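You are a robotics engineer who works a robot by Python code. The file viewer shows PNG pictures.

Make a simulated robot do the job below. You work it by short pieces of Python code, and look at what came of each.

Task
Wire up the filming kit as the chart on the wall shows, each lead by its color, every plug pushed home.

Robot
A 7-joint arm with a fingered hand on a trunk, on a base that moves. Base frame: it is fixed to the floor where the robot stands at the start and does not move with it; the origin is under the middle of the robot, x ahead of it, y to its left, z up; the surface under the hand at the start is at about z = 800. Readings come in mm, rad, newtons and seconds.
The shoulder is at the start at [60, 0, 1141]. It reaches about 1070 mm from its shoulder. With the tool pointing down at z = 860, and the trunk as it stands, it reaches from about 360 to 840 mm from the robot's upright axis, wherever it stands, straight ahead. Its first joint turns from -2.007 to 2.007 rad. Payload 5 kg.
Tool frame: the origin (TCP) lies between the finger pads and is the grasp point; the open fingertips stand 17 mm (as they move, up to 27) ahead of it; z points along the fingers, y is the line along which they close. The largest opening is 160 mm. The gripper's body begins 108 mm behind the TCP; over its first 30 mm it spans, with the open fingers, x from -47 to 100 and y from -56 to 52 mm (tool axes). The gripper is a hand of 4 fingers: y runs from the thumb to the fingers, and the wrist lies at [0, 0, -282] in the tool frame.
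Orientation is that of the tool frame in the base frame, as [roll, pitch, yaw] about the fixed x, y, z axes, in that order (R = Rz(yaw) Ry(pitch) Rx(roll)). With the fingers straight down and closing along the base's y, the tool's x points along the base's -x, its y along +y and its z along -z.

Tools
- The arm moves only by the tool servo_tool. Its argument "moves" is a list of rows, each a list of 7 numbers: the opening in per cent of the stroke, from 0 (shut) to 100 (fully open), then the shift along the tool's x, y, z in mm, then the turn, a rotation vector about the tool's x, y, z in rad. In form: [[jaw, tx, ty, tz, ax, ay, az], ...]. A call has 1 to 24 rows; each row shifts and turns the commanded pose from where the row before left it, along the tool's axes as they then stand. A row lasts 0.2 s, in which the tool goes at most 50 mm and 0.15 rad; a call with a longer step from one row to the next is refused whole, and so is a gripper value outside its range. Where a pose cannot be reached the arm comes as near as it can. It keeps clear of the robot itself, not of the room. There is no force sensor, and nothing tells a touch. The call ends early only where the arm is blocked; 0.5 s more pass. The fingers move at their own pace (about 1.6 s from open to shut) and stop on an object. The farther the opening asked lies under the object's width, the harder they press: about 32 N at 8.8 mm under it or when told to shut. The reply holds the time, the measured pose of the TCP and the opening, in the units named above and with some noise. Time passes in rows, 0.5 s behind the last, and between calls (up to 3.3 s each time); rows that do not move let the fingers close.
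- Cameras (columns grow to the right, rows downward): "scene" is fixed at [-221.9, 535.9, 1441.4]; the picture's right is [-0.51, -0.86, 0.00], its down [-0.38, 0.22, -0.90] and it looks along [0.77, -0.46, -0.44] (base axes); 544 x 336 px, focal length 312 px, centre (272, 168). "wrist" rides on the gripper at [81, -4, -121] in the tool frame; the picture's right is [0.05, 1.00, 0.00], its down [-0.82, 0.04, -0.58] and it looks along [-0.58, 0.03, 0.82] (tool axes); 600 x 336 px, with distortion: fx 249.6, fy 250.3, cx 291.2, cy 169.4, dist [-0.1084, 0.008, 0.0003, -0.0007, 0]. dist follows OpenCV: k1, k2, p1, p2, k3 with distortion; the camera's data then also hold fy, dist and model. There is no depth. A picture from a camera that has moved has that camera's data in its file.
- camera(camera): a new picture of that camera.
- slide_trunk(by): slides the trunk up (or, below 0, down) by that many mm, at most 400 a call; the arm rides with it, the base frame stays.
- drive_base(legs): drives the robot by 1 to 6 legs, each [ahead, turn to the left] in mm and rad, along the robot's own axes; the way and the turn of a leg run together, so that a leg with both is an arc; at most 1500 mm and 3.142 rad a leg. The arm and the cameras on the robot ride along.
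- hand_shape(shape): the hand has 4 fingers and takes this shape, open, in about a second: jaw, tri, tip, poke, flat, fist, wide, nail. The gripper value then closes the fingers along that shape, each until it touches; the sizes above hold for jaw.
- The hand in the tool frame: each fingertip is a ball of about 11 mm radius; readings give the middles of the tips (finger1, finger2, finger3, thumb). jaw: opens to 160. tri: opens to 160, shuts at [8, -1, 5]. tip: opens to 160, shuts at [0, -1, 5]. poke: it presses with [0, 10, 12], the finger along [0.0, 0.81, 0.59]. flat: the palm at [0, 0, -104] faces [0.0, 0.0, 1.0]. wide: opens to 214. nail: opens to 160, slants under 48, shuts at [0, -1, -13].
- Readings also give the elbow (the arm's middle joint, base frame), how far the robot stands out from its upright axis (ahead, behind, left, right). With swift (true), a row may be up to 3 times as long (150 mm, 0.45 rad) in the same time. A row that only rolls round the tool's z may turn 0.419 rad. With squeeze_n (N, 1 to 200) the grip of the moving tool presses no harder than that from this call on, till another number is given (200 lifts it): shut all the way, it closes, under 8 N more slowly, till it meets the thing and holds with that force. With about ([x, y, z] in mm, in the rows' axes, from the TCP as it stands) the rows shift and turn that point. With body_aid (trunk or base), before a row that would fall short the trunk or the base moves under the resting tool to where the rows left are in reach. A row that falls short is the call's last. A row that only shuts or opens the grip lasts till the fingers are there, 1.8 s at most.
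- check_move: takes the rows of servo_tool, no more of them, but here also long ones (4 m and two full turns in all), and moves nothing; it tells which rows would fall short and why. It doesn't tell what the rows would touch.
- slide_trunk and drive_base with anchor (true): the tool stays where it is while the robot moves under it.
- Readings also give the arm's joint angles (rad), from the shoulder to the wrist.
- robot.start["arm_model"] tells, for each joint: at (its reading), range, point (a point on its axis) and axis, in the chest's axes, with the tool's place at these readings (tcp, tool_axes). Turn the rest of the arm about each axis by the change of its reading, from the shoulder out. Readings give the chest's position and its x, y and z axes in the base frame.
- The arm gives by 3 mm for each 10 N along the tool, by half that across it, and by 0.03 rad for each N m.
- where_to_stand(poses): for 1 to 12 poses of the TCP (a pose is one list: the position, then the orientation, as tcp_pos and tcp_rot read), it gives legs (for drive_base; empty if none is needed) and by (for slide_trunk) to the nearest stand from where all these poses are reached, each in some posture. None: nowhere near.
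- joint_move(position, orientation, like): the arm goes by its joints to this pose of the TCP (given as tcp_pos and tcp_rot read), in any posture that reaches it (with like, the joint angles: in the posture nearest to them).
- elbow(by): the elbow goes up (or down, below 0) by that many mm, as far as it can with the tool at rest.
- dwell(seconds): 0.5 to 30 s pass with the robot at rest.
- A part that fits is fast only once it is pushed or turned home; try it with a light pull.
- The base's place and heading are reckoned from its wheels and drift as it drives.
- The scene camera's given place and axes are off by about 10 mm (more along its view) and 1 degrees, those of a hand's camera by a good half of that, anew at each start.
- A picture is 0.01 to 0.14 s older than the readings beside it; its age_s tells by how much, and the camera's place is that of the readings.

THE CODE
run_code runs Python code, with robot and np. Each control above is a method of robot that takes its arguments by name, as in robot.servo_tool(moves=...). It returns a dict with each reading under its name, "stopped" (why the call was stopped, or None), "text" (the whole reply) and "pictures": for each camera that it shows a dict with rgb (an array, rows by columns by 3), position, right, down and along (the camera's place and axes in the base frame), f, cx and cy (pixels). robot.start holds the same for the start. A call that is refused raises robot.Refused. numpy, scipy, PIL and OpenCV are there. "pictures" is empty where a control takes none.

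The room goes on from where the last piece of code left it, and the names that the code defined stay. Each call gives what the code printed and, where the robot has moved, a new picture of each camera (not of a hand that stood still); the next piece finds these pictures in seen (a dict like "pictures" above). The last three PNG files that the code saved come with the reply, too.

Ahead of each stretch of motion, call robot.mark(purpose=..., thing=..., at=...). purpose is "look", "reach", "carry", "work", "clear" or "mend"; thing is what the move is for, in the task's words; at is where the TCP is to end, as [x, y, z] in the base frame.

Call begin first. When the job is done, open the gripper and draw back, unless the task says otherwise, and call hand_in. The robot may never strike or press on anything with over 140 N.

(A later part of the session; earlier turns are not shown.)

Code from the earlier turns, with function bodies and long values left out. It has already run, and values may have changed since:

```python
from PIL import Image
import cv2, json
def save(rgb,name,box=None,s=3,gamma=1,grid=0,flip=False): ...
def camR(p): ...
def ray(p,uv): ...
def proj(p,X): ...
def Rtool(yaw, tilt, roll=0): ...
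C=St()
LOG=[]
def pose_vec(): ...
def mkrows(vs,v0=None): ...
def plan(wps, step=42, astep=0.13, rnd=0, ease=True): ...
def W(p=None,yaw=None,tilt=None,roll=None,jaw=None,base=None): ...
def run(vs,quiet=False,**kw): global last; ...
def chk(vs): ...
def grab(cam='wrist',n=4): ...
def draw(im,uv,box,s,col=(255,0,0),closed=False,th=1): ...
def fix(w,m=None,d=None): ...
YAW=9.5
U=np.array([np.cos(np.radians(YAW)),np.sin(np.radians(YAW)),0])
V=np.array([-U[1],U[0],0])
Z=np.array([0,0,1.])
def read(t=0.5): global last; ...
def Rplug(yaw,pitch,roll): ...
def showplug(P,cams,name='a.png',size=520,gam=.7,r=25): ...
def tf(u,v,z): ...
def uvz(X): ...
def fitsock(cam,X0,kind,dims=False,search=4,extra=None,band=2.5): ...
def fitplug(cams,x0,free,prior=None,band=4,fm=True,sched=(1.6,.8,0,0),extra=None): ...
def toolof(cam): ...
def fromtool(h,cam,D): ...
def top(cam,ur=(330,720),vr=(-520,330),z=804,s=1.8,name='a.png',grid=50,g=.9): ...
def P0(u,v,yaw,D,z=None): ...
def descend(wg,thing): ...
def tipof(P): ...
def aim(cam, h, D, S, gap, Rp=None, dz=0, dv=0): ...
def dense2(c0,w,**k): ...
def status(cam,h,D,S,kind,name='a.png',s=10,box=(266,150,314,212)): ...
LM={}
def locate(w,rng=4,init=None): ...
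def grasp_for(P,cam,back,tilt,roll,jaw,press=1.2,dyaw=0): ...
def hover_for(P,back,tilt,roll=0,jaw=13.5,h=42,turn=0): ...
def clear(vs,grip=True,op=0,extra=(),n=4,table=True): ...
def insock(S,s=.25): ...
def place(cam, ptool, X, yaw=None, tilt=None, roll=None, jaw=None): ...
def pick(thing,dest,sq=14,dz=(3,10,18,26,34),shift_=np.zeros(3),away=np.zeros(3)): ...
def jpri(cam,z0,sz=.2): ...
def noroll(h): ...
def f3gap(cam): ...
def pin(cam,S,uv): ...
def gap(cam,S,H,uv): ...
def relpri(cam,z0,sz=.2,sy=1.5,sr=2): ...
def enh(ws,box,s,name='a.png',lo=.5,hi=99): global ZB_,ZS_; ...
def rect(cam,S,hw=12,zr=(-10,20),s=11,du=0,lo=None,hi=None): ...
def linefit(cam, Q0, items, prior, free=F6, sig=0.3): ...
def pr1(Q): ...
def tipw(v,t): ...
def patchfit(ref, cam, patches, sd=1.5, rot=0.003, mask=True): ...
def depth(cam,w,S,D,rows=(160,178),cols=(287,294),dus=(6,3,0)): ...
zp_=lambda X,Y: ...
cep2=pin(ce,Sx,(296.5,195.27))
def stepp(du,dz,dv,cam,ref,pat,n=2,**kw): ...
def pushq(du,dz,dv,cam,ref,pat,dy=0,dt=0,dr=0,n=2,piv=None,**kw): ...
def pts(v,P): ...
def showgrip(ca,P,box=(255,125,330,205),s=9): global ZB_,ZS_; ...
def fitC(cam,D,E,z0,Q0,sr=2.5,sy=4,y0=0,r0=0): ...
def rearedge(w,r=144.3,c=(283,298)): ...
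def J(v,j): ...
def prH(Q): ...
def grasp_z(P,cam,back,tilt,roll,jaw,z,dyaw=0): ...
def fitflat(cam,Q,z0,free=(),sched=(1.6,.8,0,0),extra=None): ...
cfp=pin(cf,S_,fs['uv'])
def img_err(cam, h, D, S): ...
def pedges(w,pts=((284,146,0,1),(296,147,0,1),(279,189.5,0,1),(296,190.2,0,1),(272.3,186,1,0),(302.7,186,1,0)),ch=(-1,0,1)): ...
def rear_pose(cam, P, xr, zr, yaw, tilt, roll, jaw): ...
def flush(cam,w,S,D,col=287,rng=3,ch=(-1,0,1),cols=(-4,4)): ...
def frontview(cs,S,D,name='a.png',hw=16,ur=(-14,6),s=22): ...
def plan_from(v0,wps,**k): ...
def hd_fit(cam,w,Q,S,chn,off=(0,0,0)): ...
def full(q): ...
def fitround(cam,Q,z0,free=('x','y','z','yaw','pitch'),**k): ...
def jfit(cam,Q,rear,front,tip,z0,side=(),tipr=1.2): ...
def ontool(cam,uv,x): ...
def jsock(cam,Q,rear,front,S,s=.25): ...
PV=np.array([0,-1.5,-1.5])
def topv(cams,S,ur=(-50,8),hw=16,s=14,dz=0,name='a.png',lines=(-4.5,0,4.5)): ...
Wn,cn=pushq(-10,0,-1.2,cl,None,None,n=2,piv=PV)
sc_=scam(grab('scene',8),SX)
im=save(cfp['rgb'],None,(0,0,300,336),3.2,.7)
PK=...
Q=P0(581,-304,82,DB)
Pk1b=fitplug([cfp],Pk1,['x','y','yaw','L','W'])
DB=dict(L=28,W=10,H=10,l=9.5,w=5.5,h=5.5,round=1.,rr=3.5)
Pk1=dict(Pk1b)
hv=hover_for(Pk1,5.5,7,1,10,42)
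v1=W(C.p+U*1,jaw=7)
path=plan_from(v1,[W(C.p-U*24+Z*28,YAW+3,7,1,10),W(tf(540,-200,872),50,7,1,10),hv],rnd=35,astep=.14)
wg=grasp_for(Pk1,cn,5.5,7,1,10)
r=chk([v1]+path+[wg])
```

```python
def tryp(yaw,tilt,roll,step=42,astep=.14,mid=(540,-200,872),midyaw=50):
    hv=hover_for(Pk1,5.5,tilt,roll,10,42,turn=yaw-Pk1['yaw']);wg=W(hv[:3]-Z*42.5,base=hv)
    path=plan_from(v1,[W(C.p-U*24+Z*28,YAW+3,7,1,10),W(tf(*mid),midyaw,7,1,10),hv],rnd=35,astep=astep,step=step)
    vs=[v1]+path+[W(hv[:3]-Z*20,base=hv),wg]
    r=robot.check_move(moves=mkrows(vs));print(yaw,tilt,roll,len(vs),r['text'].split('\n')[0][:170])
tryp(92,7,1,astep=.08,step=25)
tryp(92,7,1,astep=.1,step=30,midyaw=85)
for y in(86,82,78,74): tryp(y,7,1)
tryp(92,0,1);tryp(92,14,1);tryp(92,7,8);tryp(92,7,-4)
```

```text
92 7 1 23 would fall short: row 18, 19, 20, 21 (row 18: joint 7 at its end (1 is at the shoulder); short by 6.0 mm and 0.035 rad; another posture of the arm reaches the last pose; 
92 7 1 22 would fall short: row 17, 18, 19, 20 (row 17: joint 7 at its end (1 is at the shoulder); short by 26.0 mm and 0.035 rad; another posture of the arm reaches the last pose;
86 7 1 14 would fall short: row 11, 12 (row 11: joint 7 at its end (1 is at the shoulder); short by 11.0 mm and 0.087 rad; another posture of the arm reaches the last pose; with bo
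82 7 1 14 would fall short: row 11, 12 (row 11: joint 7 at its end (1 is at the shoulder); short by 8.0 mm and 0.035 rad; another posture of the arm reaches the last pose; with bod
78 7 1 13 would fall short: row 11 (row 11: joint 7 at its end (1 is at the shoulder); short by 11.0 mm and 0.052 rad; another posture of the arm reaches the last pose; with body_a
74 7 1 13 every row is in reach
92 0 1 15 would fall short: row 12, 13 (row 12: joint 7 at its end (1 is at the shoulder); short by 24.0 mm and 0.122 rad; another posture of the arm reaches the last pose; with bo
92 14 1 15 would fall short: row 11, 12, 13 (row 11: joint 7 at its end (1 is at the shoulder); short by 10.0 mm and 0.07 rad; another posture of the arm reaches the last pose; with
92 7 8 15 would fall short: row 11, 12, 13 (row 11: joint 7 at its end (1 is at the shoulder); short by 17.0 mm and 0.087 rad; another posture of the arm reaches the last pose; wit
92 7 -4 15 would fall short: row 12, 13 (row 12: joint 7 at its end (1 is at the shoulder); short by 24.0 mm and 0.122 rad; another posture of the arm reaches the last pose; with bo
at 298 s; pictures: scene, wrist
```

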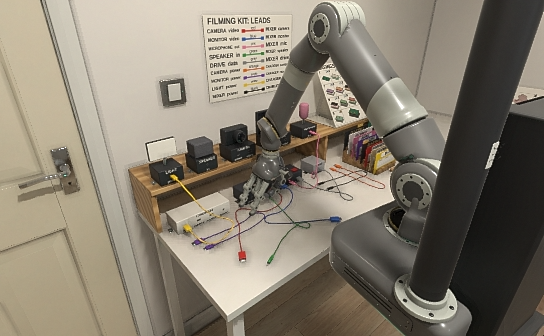

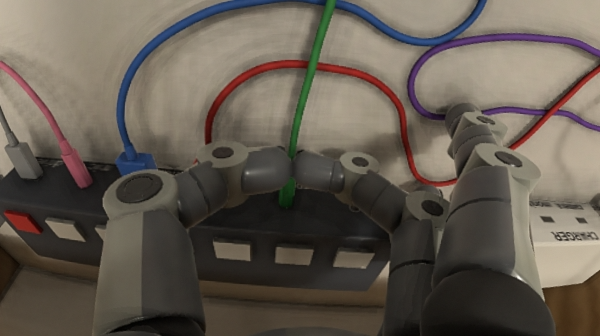

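```python
def tryq(yaw,y1,n,tilt=7,roll=1,show=False):
    hv=hover_for(Pk1,5.5,tilt,roll,10,42,turn=yaw-Pk1['yaw']);wg=W(hv[:3]-Z*42.5,base=hv)
    m=W(tf(556,-290,868),y1,tilt,roll,10)
    path=plan_from(v1,[W(C.p-U*24+Z*28,YAW+3,7,1,10),m],rnd=35,astep=.14,ease=False)
    s=np.linspace(0,1,n+1)[1:];path+=[m+(hv-m)*np.r_[[1-(1-t)**1.8]*3,t,t,t,t] for t in s]
    vs=[v1]+path+[W(hv[:3]-Z*20,base=hv),wg]
    r=robot.check_move(moves=mkrows(vs));print(yaw,y1,n,len(vs),r['text'].split('\n')[0][:130]);return path
for yaw,y1,n in((92,70,8),(92,70,12),(92,74,12),(88,70,8),(88,70,10),(85,70,6),(85,70,8),(82,70,5)): tryq(yaw,y1,n)
```

```text
92 70 8 19 would fall short: row 12, 13, 14, 15 (row 12: joint 7 at its end (1 is at the shoulder); short by 7.0 mm and 0.035 rad; another po
92 70 12 23 would fall short: row 13, 15, 16 (row 13: joint 7 at its end (1 is at the shoulder); short by 4.0 mm and 0.017 rad; another postur
92 74 12 24 would fall short: row 13, 14, 16, 17 (row 13: joint 7 at its end (1 is at the shoulder); short by 6.0 mm and 0.035 rad; another po
88 70 8 19 would fall short: row 12, 13, 14, 15 (row 12: joint 7 at its end (1 is at the shoulder); short by 4.0 mm and 0.017 rad; another po
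88 70 10 21 would fall short: row 13, 14, 15, 17 (row 13: joint 7 at its end (1 is at the shoulder); short by 5.0 mm and 0.035 rad; another po
85 70 6 17 would fall short: row 12, 13, 14 (row 12: joint 7 at its end (1 is at the shoulder); short by 8.0 mm and 0.035 rad; another postur
85 70 8 19 would fall short: row 14 (row 14: joint 7 at its end (1 is at the shoulder); short by 8.0 mm and 0.07 rad; another posture of the 
82 70 5 16 would fall short: row 12, 13, 15 (row 12: joint 7 at its end (1 is at the shoulder); short by 8.0 mm and 0.035 rad; another postur
at 298 s; pictures: scene, wrist
```

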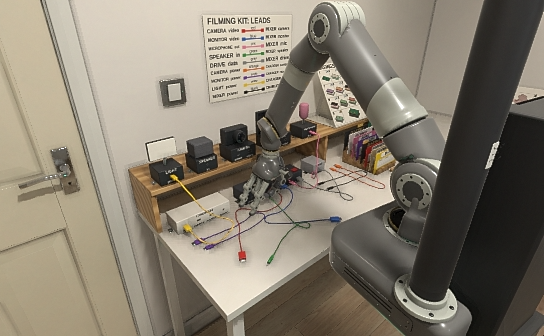

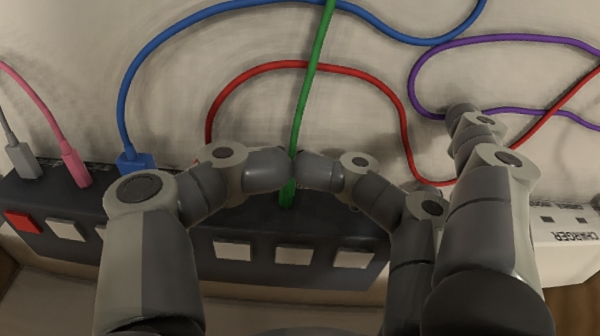

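```python
hv=hover_for(Pk1,6,7,0,10,40,turn=73-Pk1['yaw'])
v1=W(C.p+U*1.2+Z*.8,jaw=6.5)
path=plan_from(v1,[W(C.p-U*22+Z*28,YAW+3,7,1,10),W(tf(545,-200,868),45,7,1,10),hv],rnd=35,astep=.14)
r=chk([v1]+path+[W(hv[:3]-Z*20,base=hv),W(hv[:3]-Z*40,base=hv)]);clear([v1]+path,grip=False,op=4)
assert 'every row' in r['text']
robot.mark(purpose='clear',thing='green lead jack plug',at=list(np.round(C.p-U*22+Z*28)))
r=run([v1],quiet=True,squeeze_n=200);print(r['gripper_width'])
robot.mark(purpose='reach',thing='black lead barrel plug',at=list(np.round(hv[:3]-Z*40)))
r=run(path);print(r['joint angles'])
Wm=grab('wrist',6);cm=locate(Wm);print(cm['n'])
Pk1=fitplug([cm],Pk1,['x','y','yaw']);print(uvz(Pk1['pos']),Pk1['yaw']-YAW,Pk1['rms'])
Pq=fitplug([cm],Pk1,['x','y','yaw','L','W','l'],sched=(0,0));print([round(Pq[k],1) for k in 'LWl'],Pq['rms'])
showplug(Pk1,[cm],r=35)
top(cm,ur=(480,680),vr=(-420,-220),s=4,name='b.png',grid=20);
```

```text
every row is in reach
fingertips at the last pose, as now bent (base frame): [[521.0, -225.0, 795.0], [615.0, -224.0, 814.0], [540.0, -168.0, 803.0], [636.0, -231.0, 816.0]]
clearance: [(0.3, 'thk1', 'box15', 'row', 0.0), (4.1, 'th', 'box16', 'row', 0.0), (4.7, 'f2', 'box16', 'row', 0.0), (5.4, 'th', 'box15', 'row', 0.0)]
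5.7
t 301.7 tcp [624.6, -225.1, 842.5] err [1.17 0.53 0.3 ] roterr(mrad) [-1.  2.  1.] w 15.3 stop None
[1.098, 1.155, 1.059, 1.552, -1.316, 1.241, -3.014]
7
[ 581.84 -305.92  805.45] 82.09049760274503 0.5855905446706946
[np.float64(26.9), np.float64(10.0), np.float64(9.6)] 0.5728522212660511
at 302 s; pictures: scene, wrist, a.png, b.png
```

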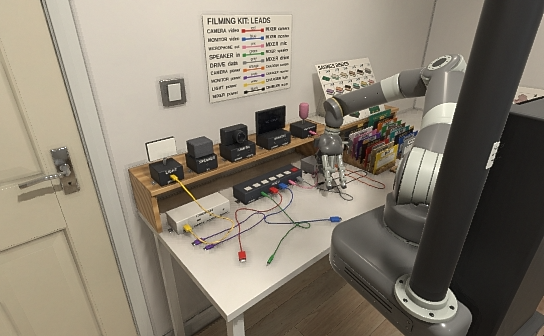

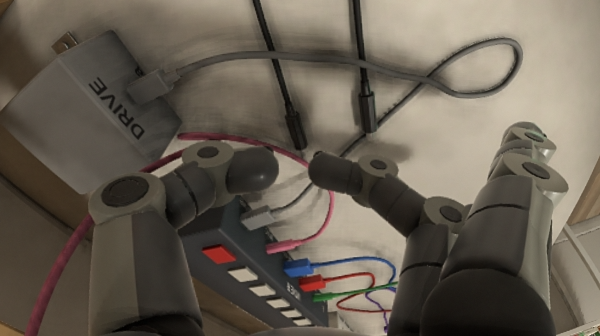

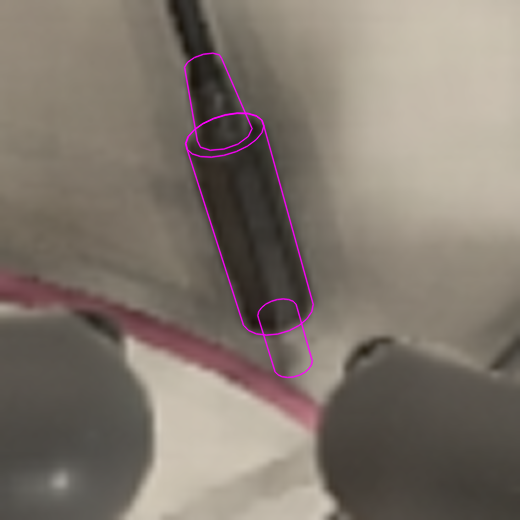

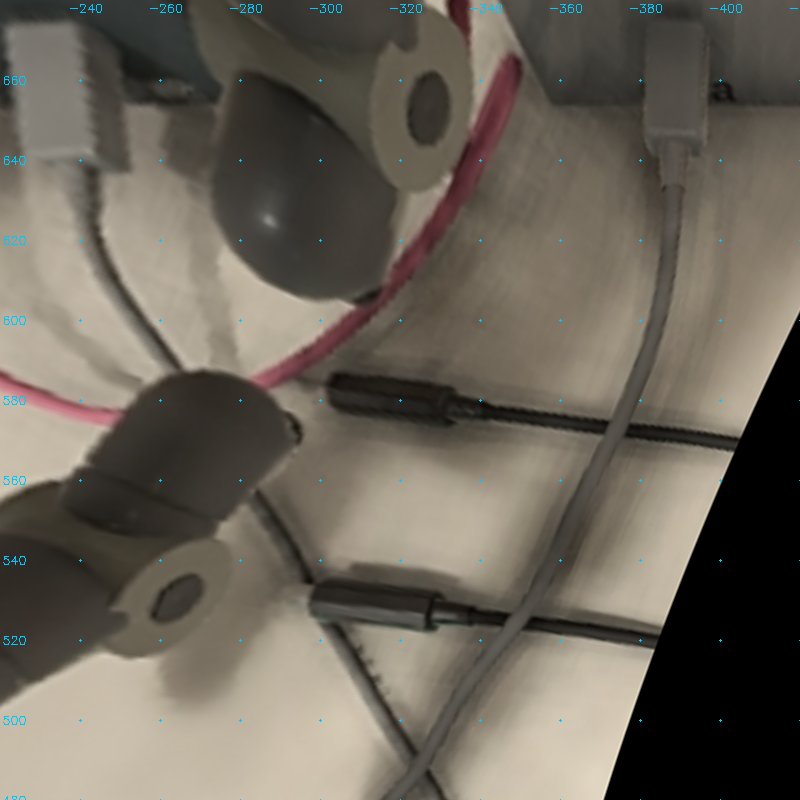

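```python
DB.update(L=27.5,l=9.5);Pk1.update(DB)
for yaw in(91,86,82,78,75,73):
    wg=grasp_for(Pk1,cm,6,7,0,10,press=.2,dyaw=yaw-Pk1['yaw']);a0=pose_vec()
    vs=[np.r_[a0[:2]+(wg[:2]-a0[:2])*min(1,1.6*t),a0[2]+(wg[2]-a0[2])*s,a0[3]+(wg[3]-a0[3])*min(1,t*1.25),wg[4:]] for t,s in zip((.2,.4,.6,.8,1),(.2,.48,.74,.92,1))]
    r=robot.check_move(moves=mkrows(vs));print(yaw,uvz(wg[:3]),r['text'].split('\n')[0][:130])
print(last['elbow'],uvz(last['elbow']))
```

```text
91 [ 575.8  -325.95  801.04] would fall short: row 1, 2, 3, 4 (row 1: joint 7 at its end (1 is at the shoulder); short by 4.0 mm and 0.052 rad; another posture
86 [ 575.85 -325.81  801.04] would fall short: row 2, 3, 4 (row 2: joint 7 at its end (1 is at the shoulder); short by 13.0 mm and 0.087 rad; another posture o
82 [ 575.89 -325.7   801.04] would fall short: row 2, 4 (row 2: joint 7 at its end (1 is at the shoulder); short by 12.0 mm and 0.052 rad; another posture of t
78 [ 575.95 -325.6   801.04] would fall short: row 2, 5 (row 2: joint 7 at its end (1 is at the shoulder); short by 6.0 mm and 0.017 rad; another posture of th
75 [ 576.   -325.52  801.04] every row is in reach
73 [ 576.03 -325.47  801.04] every row is in reach
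[254.9, -305.3, 1280.0] [ 201.02 -343.18 1280.  ]
at 302 s; pictures: scene, wrist
```

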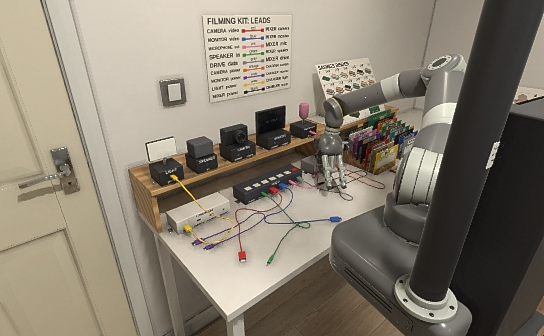

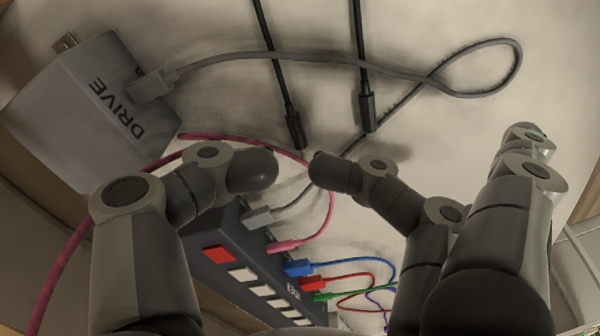

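```python
wg=grasp_for(Pk1,cm,6.5,7,1.5,10,press=.3,dyaw=73-Pk1['yaw']);print(uvz(wg[:3]))
Wa=descend(wg,'black lead barrel plug')
ca=dense2(cm,Wa);print(ca['q'],ca['dev'],ca['drot'])
Pa=fitplug([ca],Pk1,['x','y','yaw']);print(uvz(Pa['pos']-Pk1['pos']),Pa['yaw']-Pk1['yaw'],Pa['rms'])
showgrip(ca,Pa,box=(255,125,335,210),s=8)
```

```text
[ 576.05 -324.95  801.31]
t 302.9 tcp [622.7, -225.6, 801.9] err [ 0.92 -0.18  0.59] roterr(mrad) [-3.  3.  2.] w 15.3 stop None
[[29.9, 124.8, -14.4], [-0.4, 18.6, -11.6], [-29.7, 124.2, -15.7], [-0.7, -21.3, -13.8]]
1.0762484073638916 [-0.76 -0.45  0.48] [-6.21  8.1  -0.04]
[ 0.31 -0.5   0.  ] -0.8607939939422806 0.7889295880485983
front [-20.21   4.07   0.08] tip [-29.19   6.96   1.2 ] rel yaw 17.9 pitch -6.8 roll 0.4
rear [ 5.78 -4.31 -3.15]
at 303 s; pictures: scene, wrist, a.png
```

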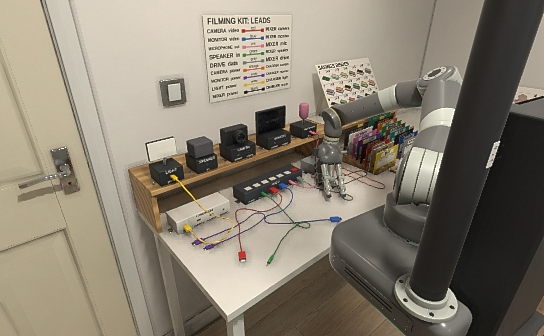

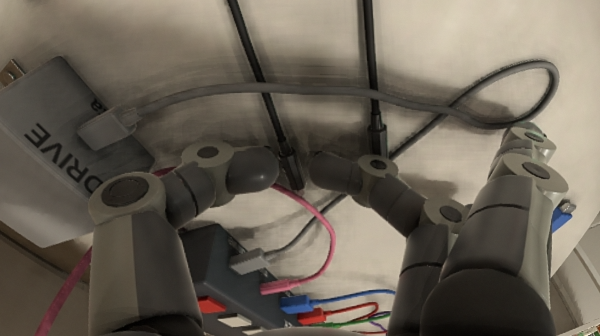

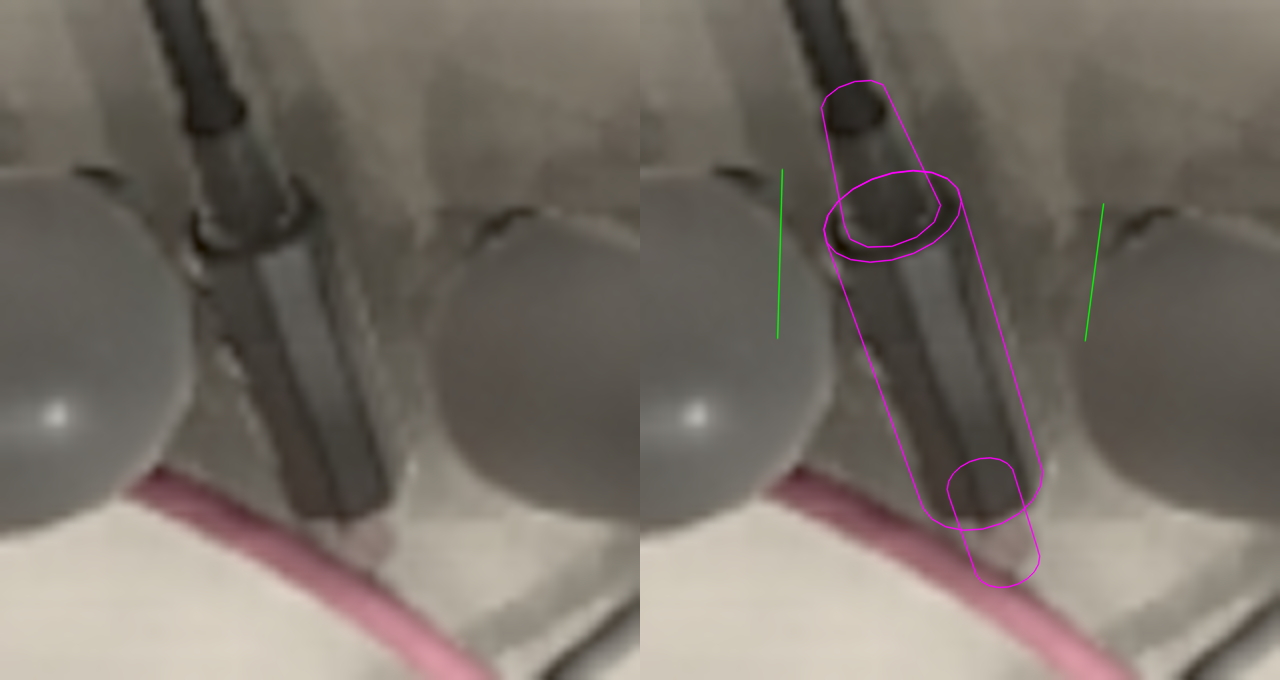

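```python
Sk=LM['mixpow']['X']
Rt=Rtool(*pose_vec()[3:6]);sh=Rt@np.array([2.8,-1.6,0]);sh[2]=.2
v0=W(C.p+sh,jaw=0)
lift=[W(v0[:3]+Z*z-U*d+V*e,yaw=v0[3]-y,base=v0) for z,d,e,y in((2,2,0,0),(6,8,0,0),(14,16,2,1),(26,22,10,4),(38,26,26,9))]
r=chk([W(C.p+sh),v0]+lift)
r=run([W(C.p+sh),v0,v0],quiet=True,squeeze_n=15);print(r['gripper_width'],r['fingertips'],r['tcp_pos'][2])
Wb0=grab('wrist',4)
robot.mark(purpose='carry',thing='black lead barrel plug to MIXER power',at=list(np.round(Sk-U*30)))
r=run(lift);print(r['fingertips'])
Wb=grab('wrist',8);cb=fix(Wb)
enh([Wb0,Wb],(262,130,320,210),11,name='a.png')
```

```text
every row is in reach
fingertips at the last pose, as now bent (base frame): [[467.0, -181.0, 855.0], [576.0, -200.0, 853.0], [494.0, -128.0, 862.0], [611.0, -218.0, 854.0]]
1.7 [[29.8, 117.4, -8.9], [-0.1, 10.6, -12.1], [-30.7, 109.8, -2.7], [0.4, -15.9, -13.1]] 803.3
t 306.5 tcp [593.1, -207.2, 841.4] err [ 0.54 -0.01  1.89] roterr(mrad) [-2.  2.  2.] w 1.1 stop None
[[29.9, 96.5, 4.4], [-0.1, 10.6, -12.1], [-30.3, 95.2, 5.1], [0.4, -15.9, -13.1]]
at 306 s; pictures: scene, wrist, a.png
```

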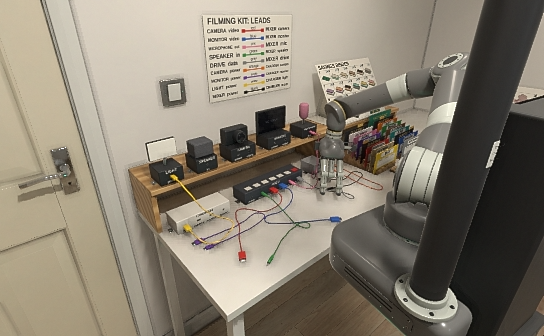

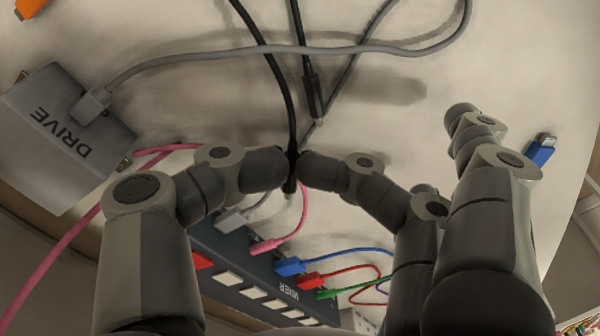

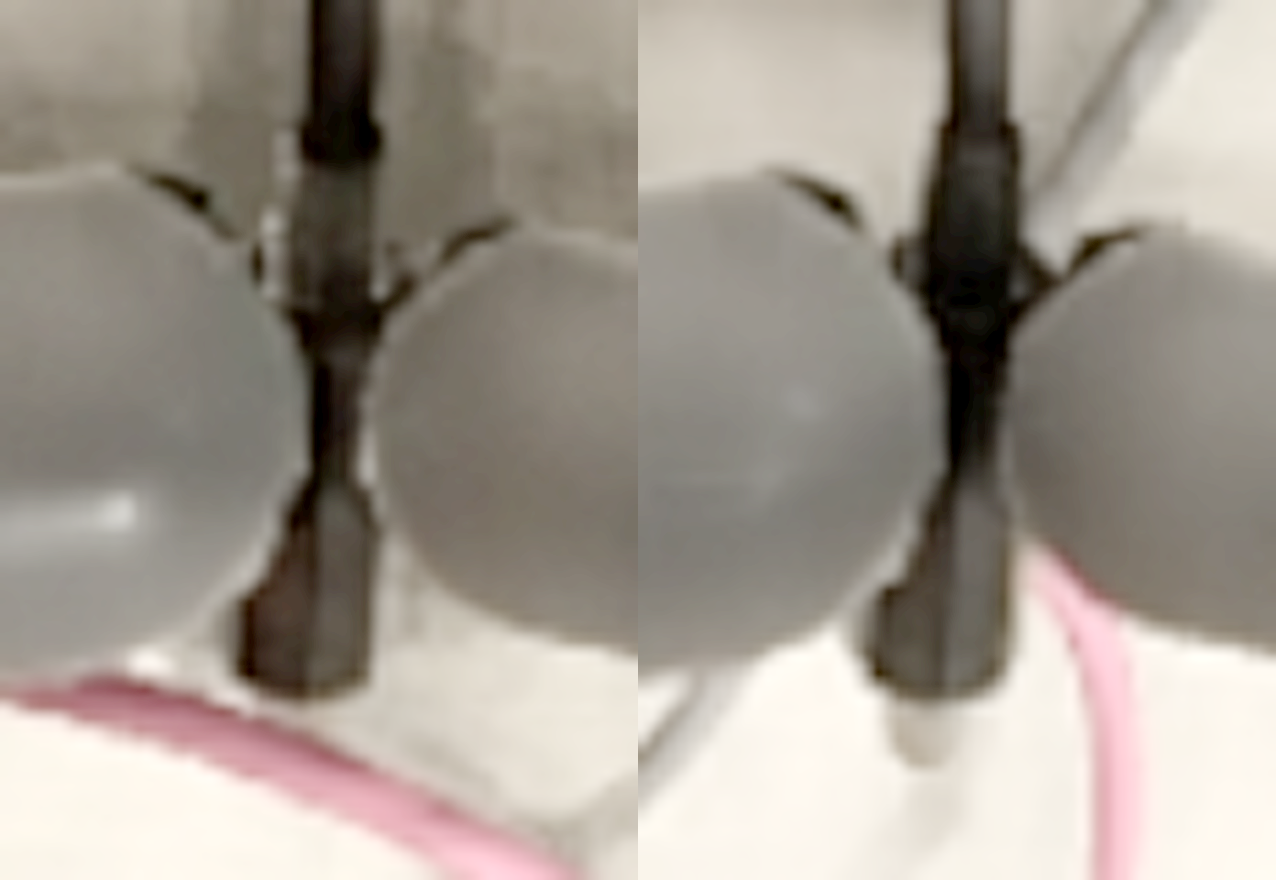

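```python
Q=fromtool((np.array([-24,-1.3,1.5]),np.diag([-1.,1,-1])@Rplug(0,-7,0)),cb,DB)
Pb,hK=fitround(cb,Q,-2)
pre=W(tf(605,-22.6,830),YAW+7,7,0,0)
path=plan([W(tf(545,-200,856),48,7,2,0),W(tf(565,-60,850),22,7,2,0),pre],rnd=45,astep=.12,step=30)
print(len(path));clear(path);r=chk(path);assert 'every row' in r['text']
r=run(path);print(r['fingertips'],r['joint angles'])
Wc=grab('wrist',8);cc=locate(Wc);print(cc['n'],cc['sd'],uvz(cc['d'][3:]))
img_err(cc,hK,DB,Sk);status(cc,hK,DB,Sk,'B',box=(260,135,320,225),s=9);
```

```text
front [-25.27  -1.18   2.88] tip [-34.61  -1.19   4.58] rel yaw -0.0 pitch -10.3 roll -0.0
{'x': 0.1, 'y': 0.22, 'z': 0.23, 'yaw': 0.13, 'pitch': 0.38} rms 0.68
11
clearance: [(9.8, 'f1', 'box9', 'row', 10.0), (11.3, 'thk1', 'box16', 'row', 10.0), (15.6, 'th', 'box16', 'row', 10.0), (17.1, 'f3', 'box9', 'row', 10.0)]
every row is in reach
fingertips at the last pose, as now bent (base frame): [[545.0, 163.0, 823.0], [596.0, 88.0, 843.0], [603.0, 178.0, 829.0], [603.0, 63.0, 844.0]]
t 309.2 tcp [601.2, 78.0, 833.8] err [0.77 0.44 3.8 ] roterr(mrad) [3. 3. 3.] w 1.1 stop None
[[30.4, 96.2, 3.5], [-0.1, 10.6, -12.1], [-30.3, 95.2, 5.1], [0.4, -15.9, -13.1]] [0.672, 1.031, 1.058, 1.915, -1.51, 1.018, -1.114]
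3 [0.36 0.18 0.26] [ 0.29 -0.43 -0.24]
gap 16.9  sight error v 1.05 z -6.02 slope [ 0.16 -0.9 ]
tip - socket (u,v,z) [-16.94  -1.67   9.27] yaw 7.2 pitch -3.3 roll 0.3
at 310 s; pictures: scene, wrist, a.png
```

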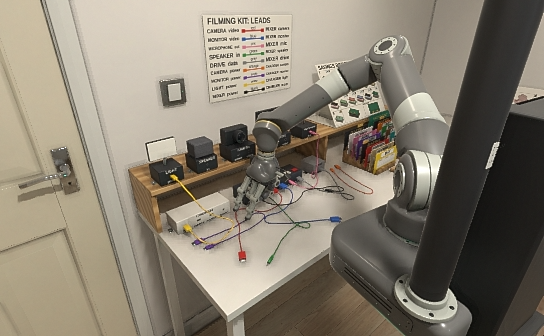

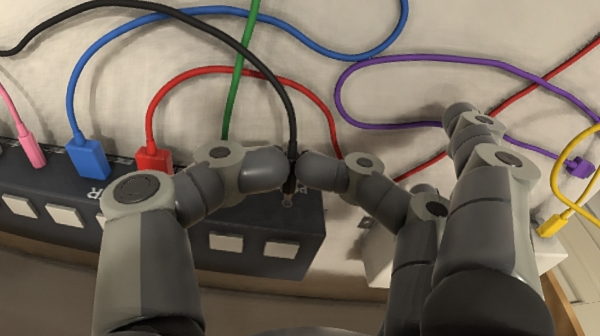

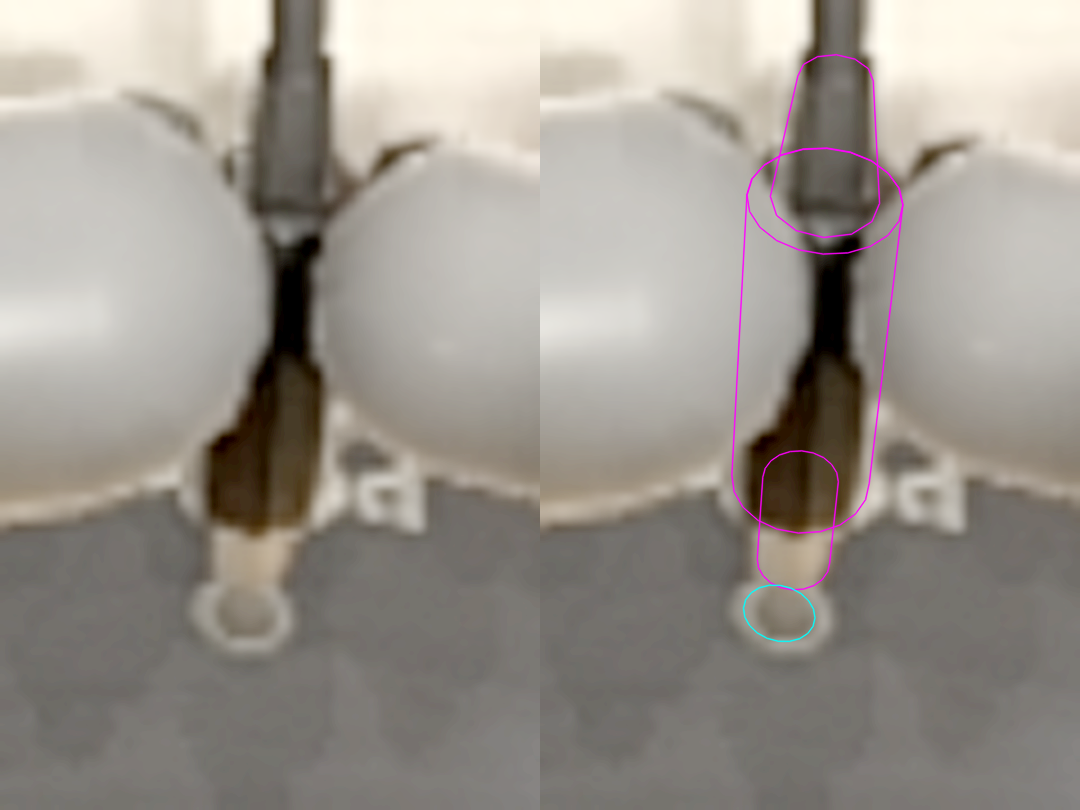

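```python
Pc_,hK=jfit(cc,fromtool(hK,cc,DB),(291.8,161.5),(288.7,193.6),(287.6,200.2),-1.5,tipr=2.6)
fs=fitsock(cc,Sk,'B',extra=lambda c,G:G[:,1]>200.5);print(fs['x'],fs['r2'],fs['uv'],proj(cc,Sk))
ccp=pin(cc,Sk,fs['uv'])
a=aim(ccp,hK,DB,Sk,0,Rplug(YAW+7.3,-1,0));print(a,uvz(a[:3]),uvz(toolof(ccp)[0]-C.p))
g=W(a[:3]-U*4.3+Z*2.4-V*.55,base=a);off=toolof(ccp)[0]-C.p;clear([W(a[:3]+off,base=a)])
```

```text
front [-25.1   -0.93   2.39] tip [-34.51  -1.01   3.74] rel yaw -0.5 pitch -8.2 roll -0.1
[ 0.  -0.   0.  -0.2 -0.1  0.2 -0. ] {'x': 0.25, 'y': 0.14, 'z': 0.27, 'yaw': 0.37, 'pitch': 0.45}
[ 0.39 -0.01] 0.8728192682833056 [286.6  202.67] [286.09 202.61]
pin [ 0.04 -0.37 -0.02]
[617.1   81.95 819.81  17.03   7.2   -0.28   0.  ] [622.16 -21.03 819.81] [-0.62 -1.19  3.39]
clearance: [(2.2, 'thk1', 'box16', 'row', 0.0), (2.4, 'f1', 'box9', 'row', 0.0), (6.0, 'f3', 'box1', 'row', 0.0), (9.9, 'f3', 'box9', 'row', 0.0)]
at 310 s; pictures: none, as the robot has not moved
```

```python
g[2]+=.6
r=run([W((C.p+g[:3])/2+U*1.5,base=g),g],squeeze_n=200);print(r['fingertips'])
Wd=grab('wrist',8);cd=dense2(ccp,Wd);print(cd['q'],cd['dev'])
img_err(cd,hK,DB,Sk)
status(cd,hK,DB,Sk,'B',box=(266,140,314,215),s=11);print(f3gap(cd))
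```

```text
t 311.1 tcp [613.2, 81.8, 823.1] err [0.25 1.11 0.29] roterr(mrad) [ 4. -0. -2.] w 0.0 stop None
[[29.8, 95.3, 4.1], [0.1, 10.9, -11.0], [-29.9, 95.7, 4.1], [0.4, -15.9, -13.1]]
1.114974856376648 [ 0.13  0.42 -2.91]
gap 4.2  sight error v 0.49 z -3.37 slope [ 0.17 -0.88]
tip - socket (u,v,z) [-4.17 -0.22  0.31] yaw 7.2 pitch -0.6 roll 0.3
(array([634.6,  76.5, 823.7]), np.float64(10.3))
at 311 s; pictures: scene, wrist, a.png
```

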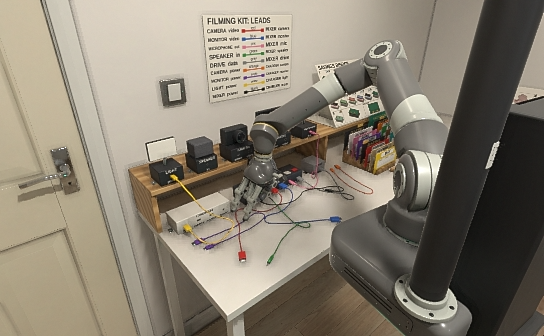

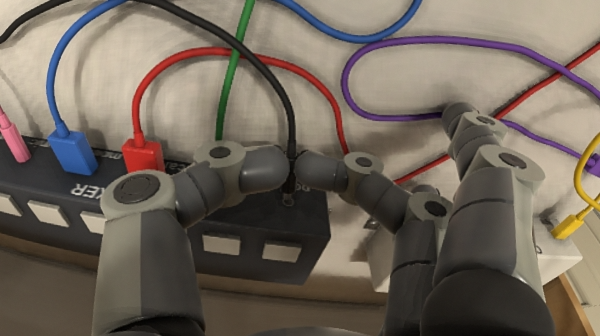

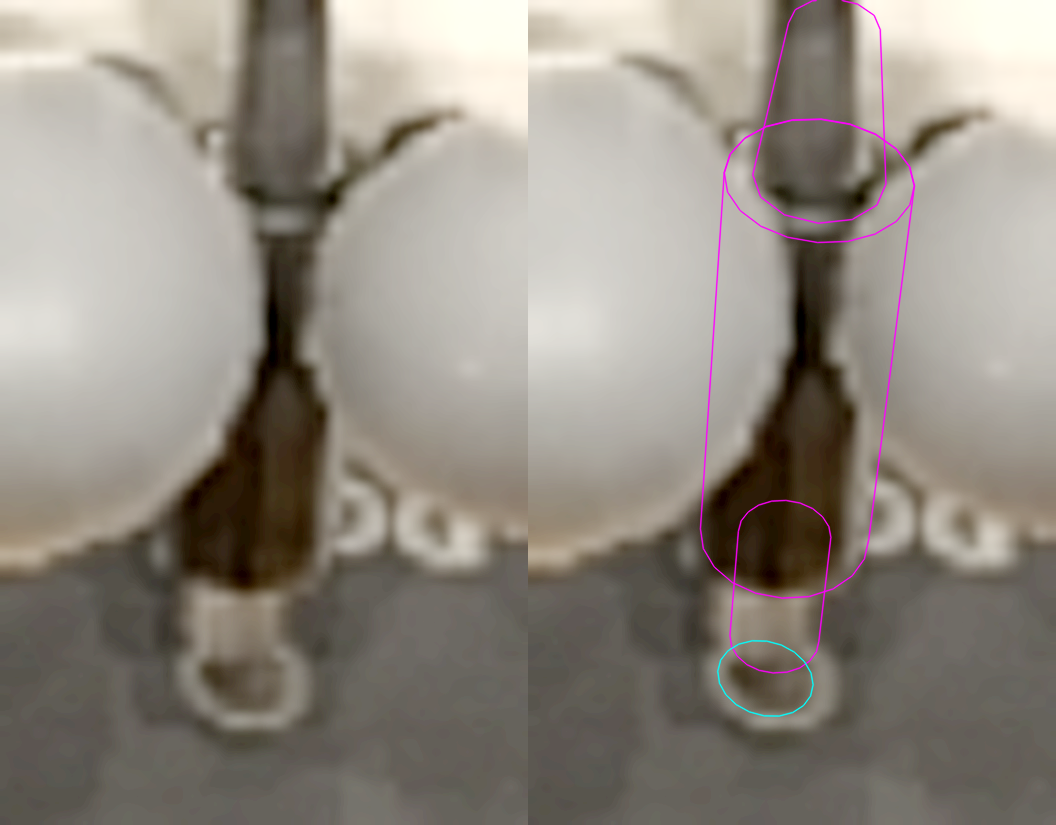

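```python
Pd_,hK=jfit(cd,fromtool(hK,cd,DB),(291.4,161.1),(288.1,193.3),(287.0,199.7),-1.5,tipr=2.6)
fs=fitsock(cd,Sk,'B',search=1.5,extra=lambda c,G:G[:,1]>200.5);print(fs['x'],fs['r2'],fs['uv'])
cdp=pin(cd,Sk,(fs['uv']+[287.7,201.6])/2)
img_err(cdp,hK,DB,Sk);P_,_=status(cdp,hK,DB,Sk,'B',name=None);e=uvz(tipof(P_)-Sk)
TIP=hK[0]+hK[1][:,0]*DB['l']
robot.mark(purpose='work',thing='push black barrel plug into MIXER power',at=list(np.round(Sk-U*30-Z*2)))
We,ce=pushq(-e[0]+1.0,-e[2],-e[1],cdp,None,None)
img_err(ce,hK,DB,Sk);status(ce,hK,DB,Sk,'B',box=(266,140,314,215),s=11);
```

```text
front [-24.82  -1.32   2.43] tip [-34.22  -1.44   3.81] rel yaw -0.8 pitch -8.3 roll -0.1
[ 0.1 -0.4  0.3 -0.1 -0.   0.2 -0. ] {'x': 0.25, 'y': 0.14, 'z': 0.27, 'yaw': 0.37, 'pitch': 0.45}
[ 0.35 -0.18] 0.8468024659102089 [287.6  201.01]
pin [-0.   -0.38 -0.08]
gap 4.4  sight error v -0.34 z -3.76 slope [ 0.17 -0.88]
tip - socket (u,v,z) [-4.39 -1.07  0.12] yaw 6.9 pitch -0.8 roll 0.3
q 0.73 dev [-0.01  0.14 -0.5 ] drot [ 0.84 -5.45 -1.2 ] w 0.0 [[29.8, 95.3, 4.1], [0.1, 10.9, -11.0], [-29.9, 95.7, 4.1], [0.4, -15.9, -13.1]]
pivot moved [ 5.38  1.16 -0.43] f3 (array([640.1,  77.3, 823.2]), np.float64(4.8)) off [-0.51 -1.   -0.1 ] rep [-0.7 -0.   0.6]
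gap -1.0  sight error v -0.07 z 0.55 slope [ 0.16 -0.87]
tip - socket (u,v,z) [ 0.98  0.1  -0.31] yaw 6.8 pitch -0.5 roll 0.3
at 312 s; pictures: scene, wrist, a.png
```

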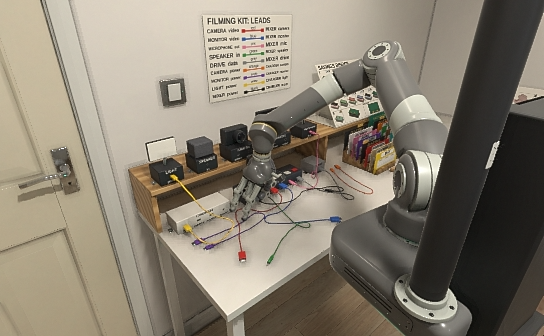

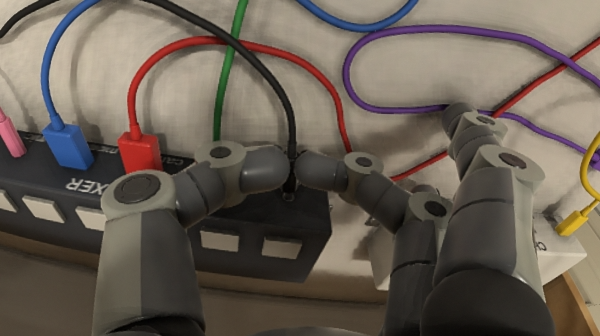

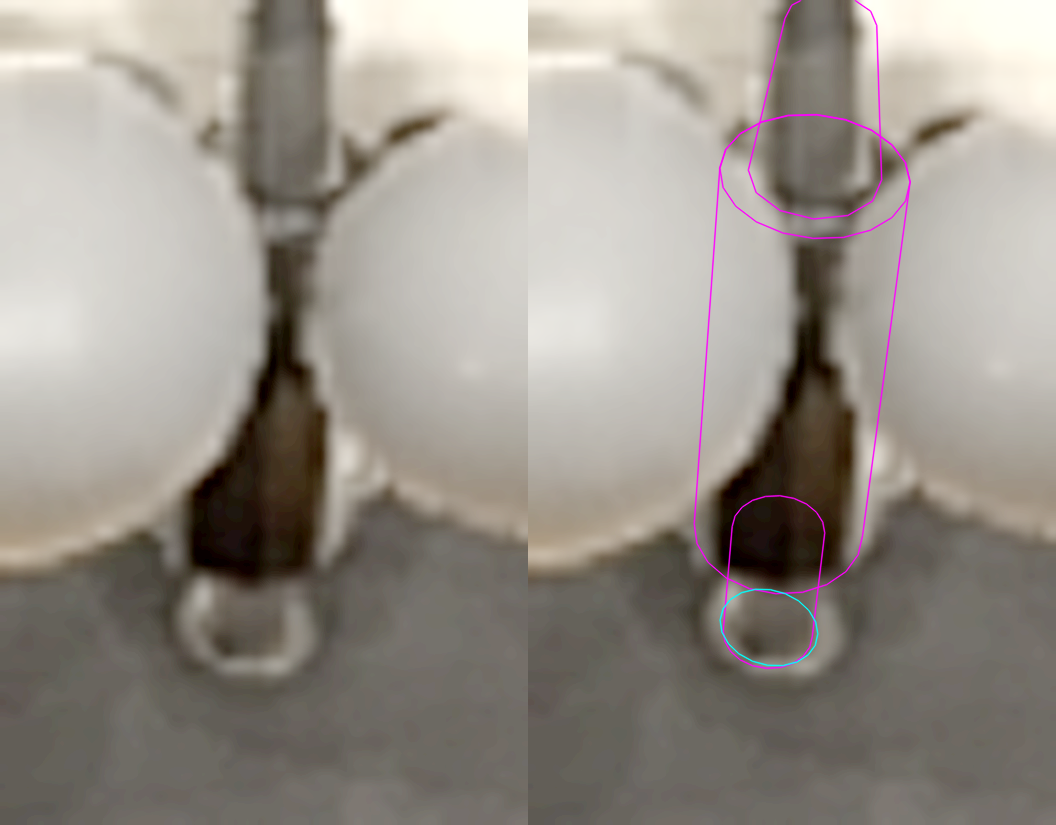

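```python
Wf,cf=pushq(7.6,.2,1.3,ce,None,None,dy=-.5,n=3,piv=np.array([-31,-1.4,3.3]))
img_err(cf,hK,DB,Sk);status(cf,hK,DB,Sk,'B',box=(266,140,314,215),s=11);
```

```text
q 0.65 dev [-4.2  -0.93 -0.22] drot [0.55 3.85 1.74] w 0.0 [[29.8, 95.3, 4.1], [0.1, 10.9, -11.0], [-29.9, 95.7, 4.1], [0.4, -15.9, -13.1]]
pivot moved [ 3.39  0.43 -0.14] f3 (array([644.1,  77.8, 823.1]), np.float64(0.8)) off [-4.72 -1.93 -0.32] rep [-5.  -0.9  0.8]
gap -4.4  sight error v -0.19 z 3.38 slope [ 0.16 -0.88]
tip - socket (u,v,z) [ 4.38  0.5  -0.47] yaw 6.4 pitch -0.7 roll 0.4
at 313 s; pictures: scene, wrist, a.png
```

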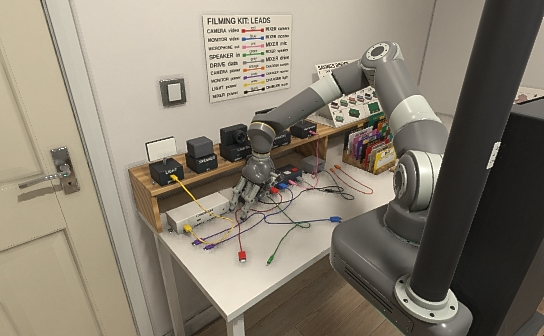

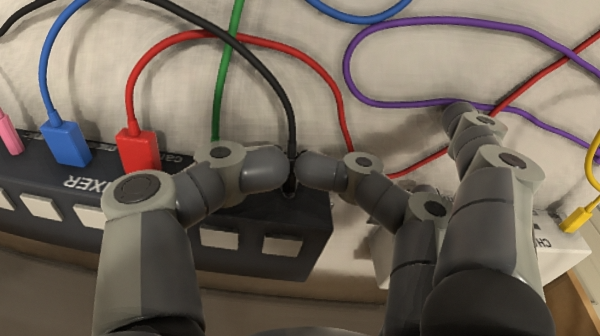

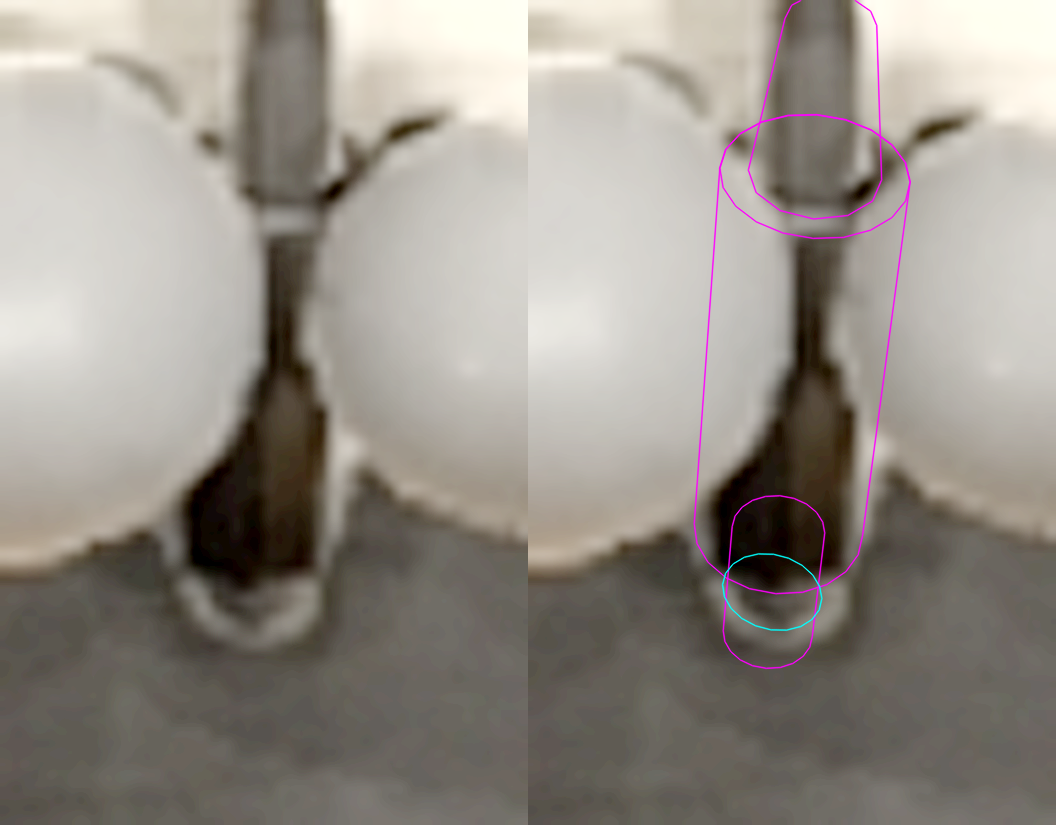

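```python
print(uvz(C.p),pose_vec()[3:])
p=C.p-U*4.2-V*.9+Z*.4
r=run([W(p),W(p,jaw=7),W(p,jaw=7)],quiet=True);print(r['gripper_width'],r['fingertips'])
vb_=W(tf(614.6,-20.6,821.0),YAW+5.6,7,-.3,7)
r=run([W(tf(619,-20.3,822.6),base=vb_),vb_])
Wi=grab('wrist',8);ci=dense2(cf,Wi);print(ci['q'],ci['dev'],uvz(toolof(ci)[0]))
enh([Wi],(266,140,314,215),12,name='b.png');topv([ci],Sk,lines=(-5,0,5))
```

```text
[630.83 -18.94 822.89] [16.53  7.2  -0.28  0.  ]
11.7 [[30.6, 124.8, -14.5], [-0.3, 15.9, -12.0], [-30.4, 122.6, -14.2], [0.5, -18.9, -14.6]]
t 315.3 tcp [609.7, 80.7, 822.6] err [ 0.13 -0.42  1.6 ] roterr(mrad) [-5.  1.  2.] w 11.7 stop None
1.2399911880493164 [3.54 0.89 0.5 ] [613.38 -21.52 821.2 ]
at 315 s; pictures: scene, wrist, b.png, a.png
```

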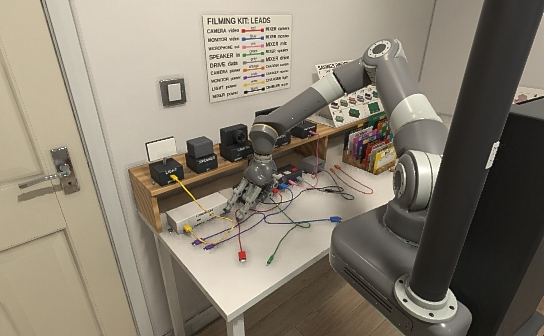

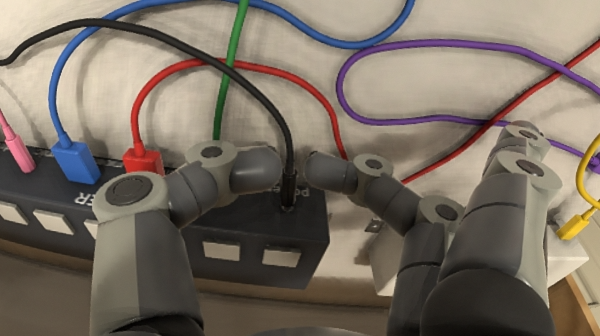

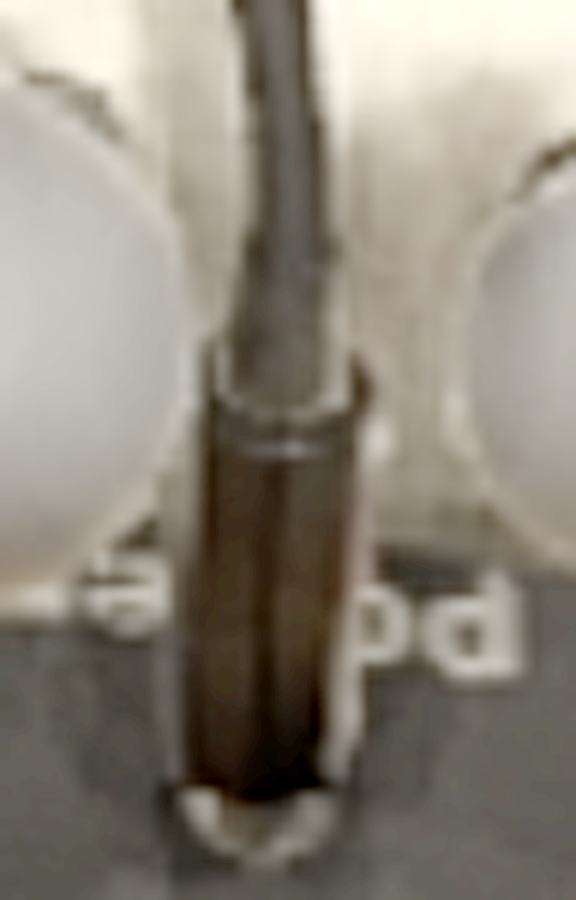

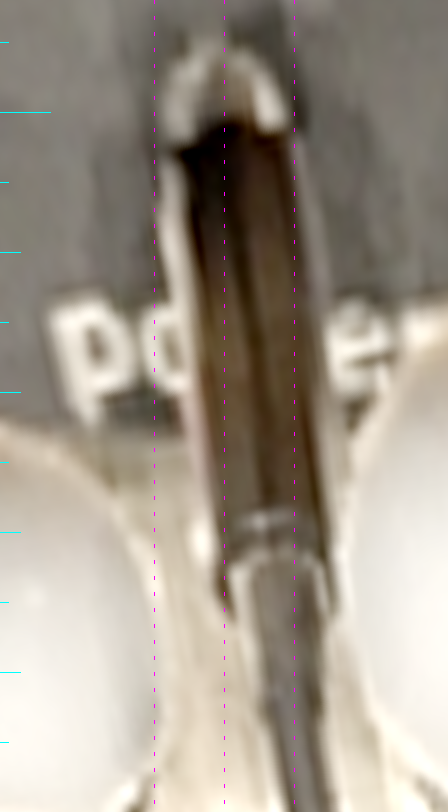

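```python
cip=pin(ci,Sk,(287.2,206.8))
Pi_,h_=jsock(cip,fromtool(hK,cf,DB),(289.2,177.4),(286.8,206.2),Sk);print('rear in tool',h_[0]-h_[1][:,0]*27.5)
```

```text
pin [ 0.1  -0.14  0.1 ]
front [-35.94  -1.28   2.22] tip [-45.33  -1.21   3.65] rel yaw 0.4 pitch -8.7 roll 0.1
front-S [-6.72 -0.91  0.12] yaw 6.0 pitch -1.0 rear [622.   -22.31 824.4 ] axis_z -3.6 [-0.   0.   0.1 -0.8 -0.8 -0. ] {'x': 0.59, 'y': 0.22, 'z': 0.3, 'yaw': 0.44, 'pitch': 0.91}
rear in tool [-8.76 -1.48 -1.94]
at 315 s; pictures: none, as the robot has not moved
```

```python
r=run([W(jaw=0),W(jaw=0)],quiet=True,squeeze_n=12);print(r['gripper_width'],r['fingertips'])
Wj=grab('wrist',6);cj=dense2(cip,Wj)
Wk,ck=pushq(13.5,0,4.0,cj,None,None,dy=-.4,n=4,piv=PV)
print(uvz(toolof(ck)[0]))
enh([Wj,Wk],(266,140,314,215),12,name='b.png');topv([cj,ck],Sk,lines=(-5,0,5))
```

```text
0.0 [[30.1, 110.4, -3.6], [-0.3, 8.8, -11.6], [-30.4, 114.0, -5.8], [0.3, -13.1, -13.7]]
q 1.17 dev [-6.9  -0.13  0.09] drot [ 4.97  1.11 -3.13] w 0.0 [[30.9, 105.4, 1.6], [-0.3, 6.1, -13.0], [-30.6, 93.5, 4.5], [0.2, -11.2, -14.8]]
pivot moved [6.59 3.87 0.08] f3 (array([643. ,  78.1, 821.3]), np.float64(1.9)) off [-7.84 -1.15  0.34] rep [-7.1 -0.1  0.5]
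[620.27 -17.75 821.34]
at 318 s; pictures: scene, wrist, b.png, a.png
```

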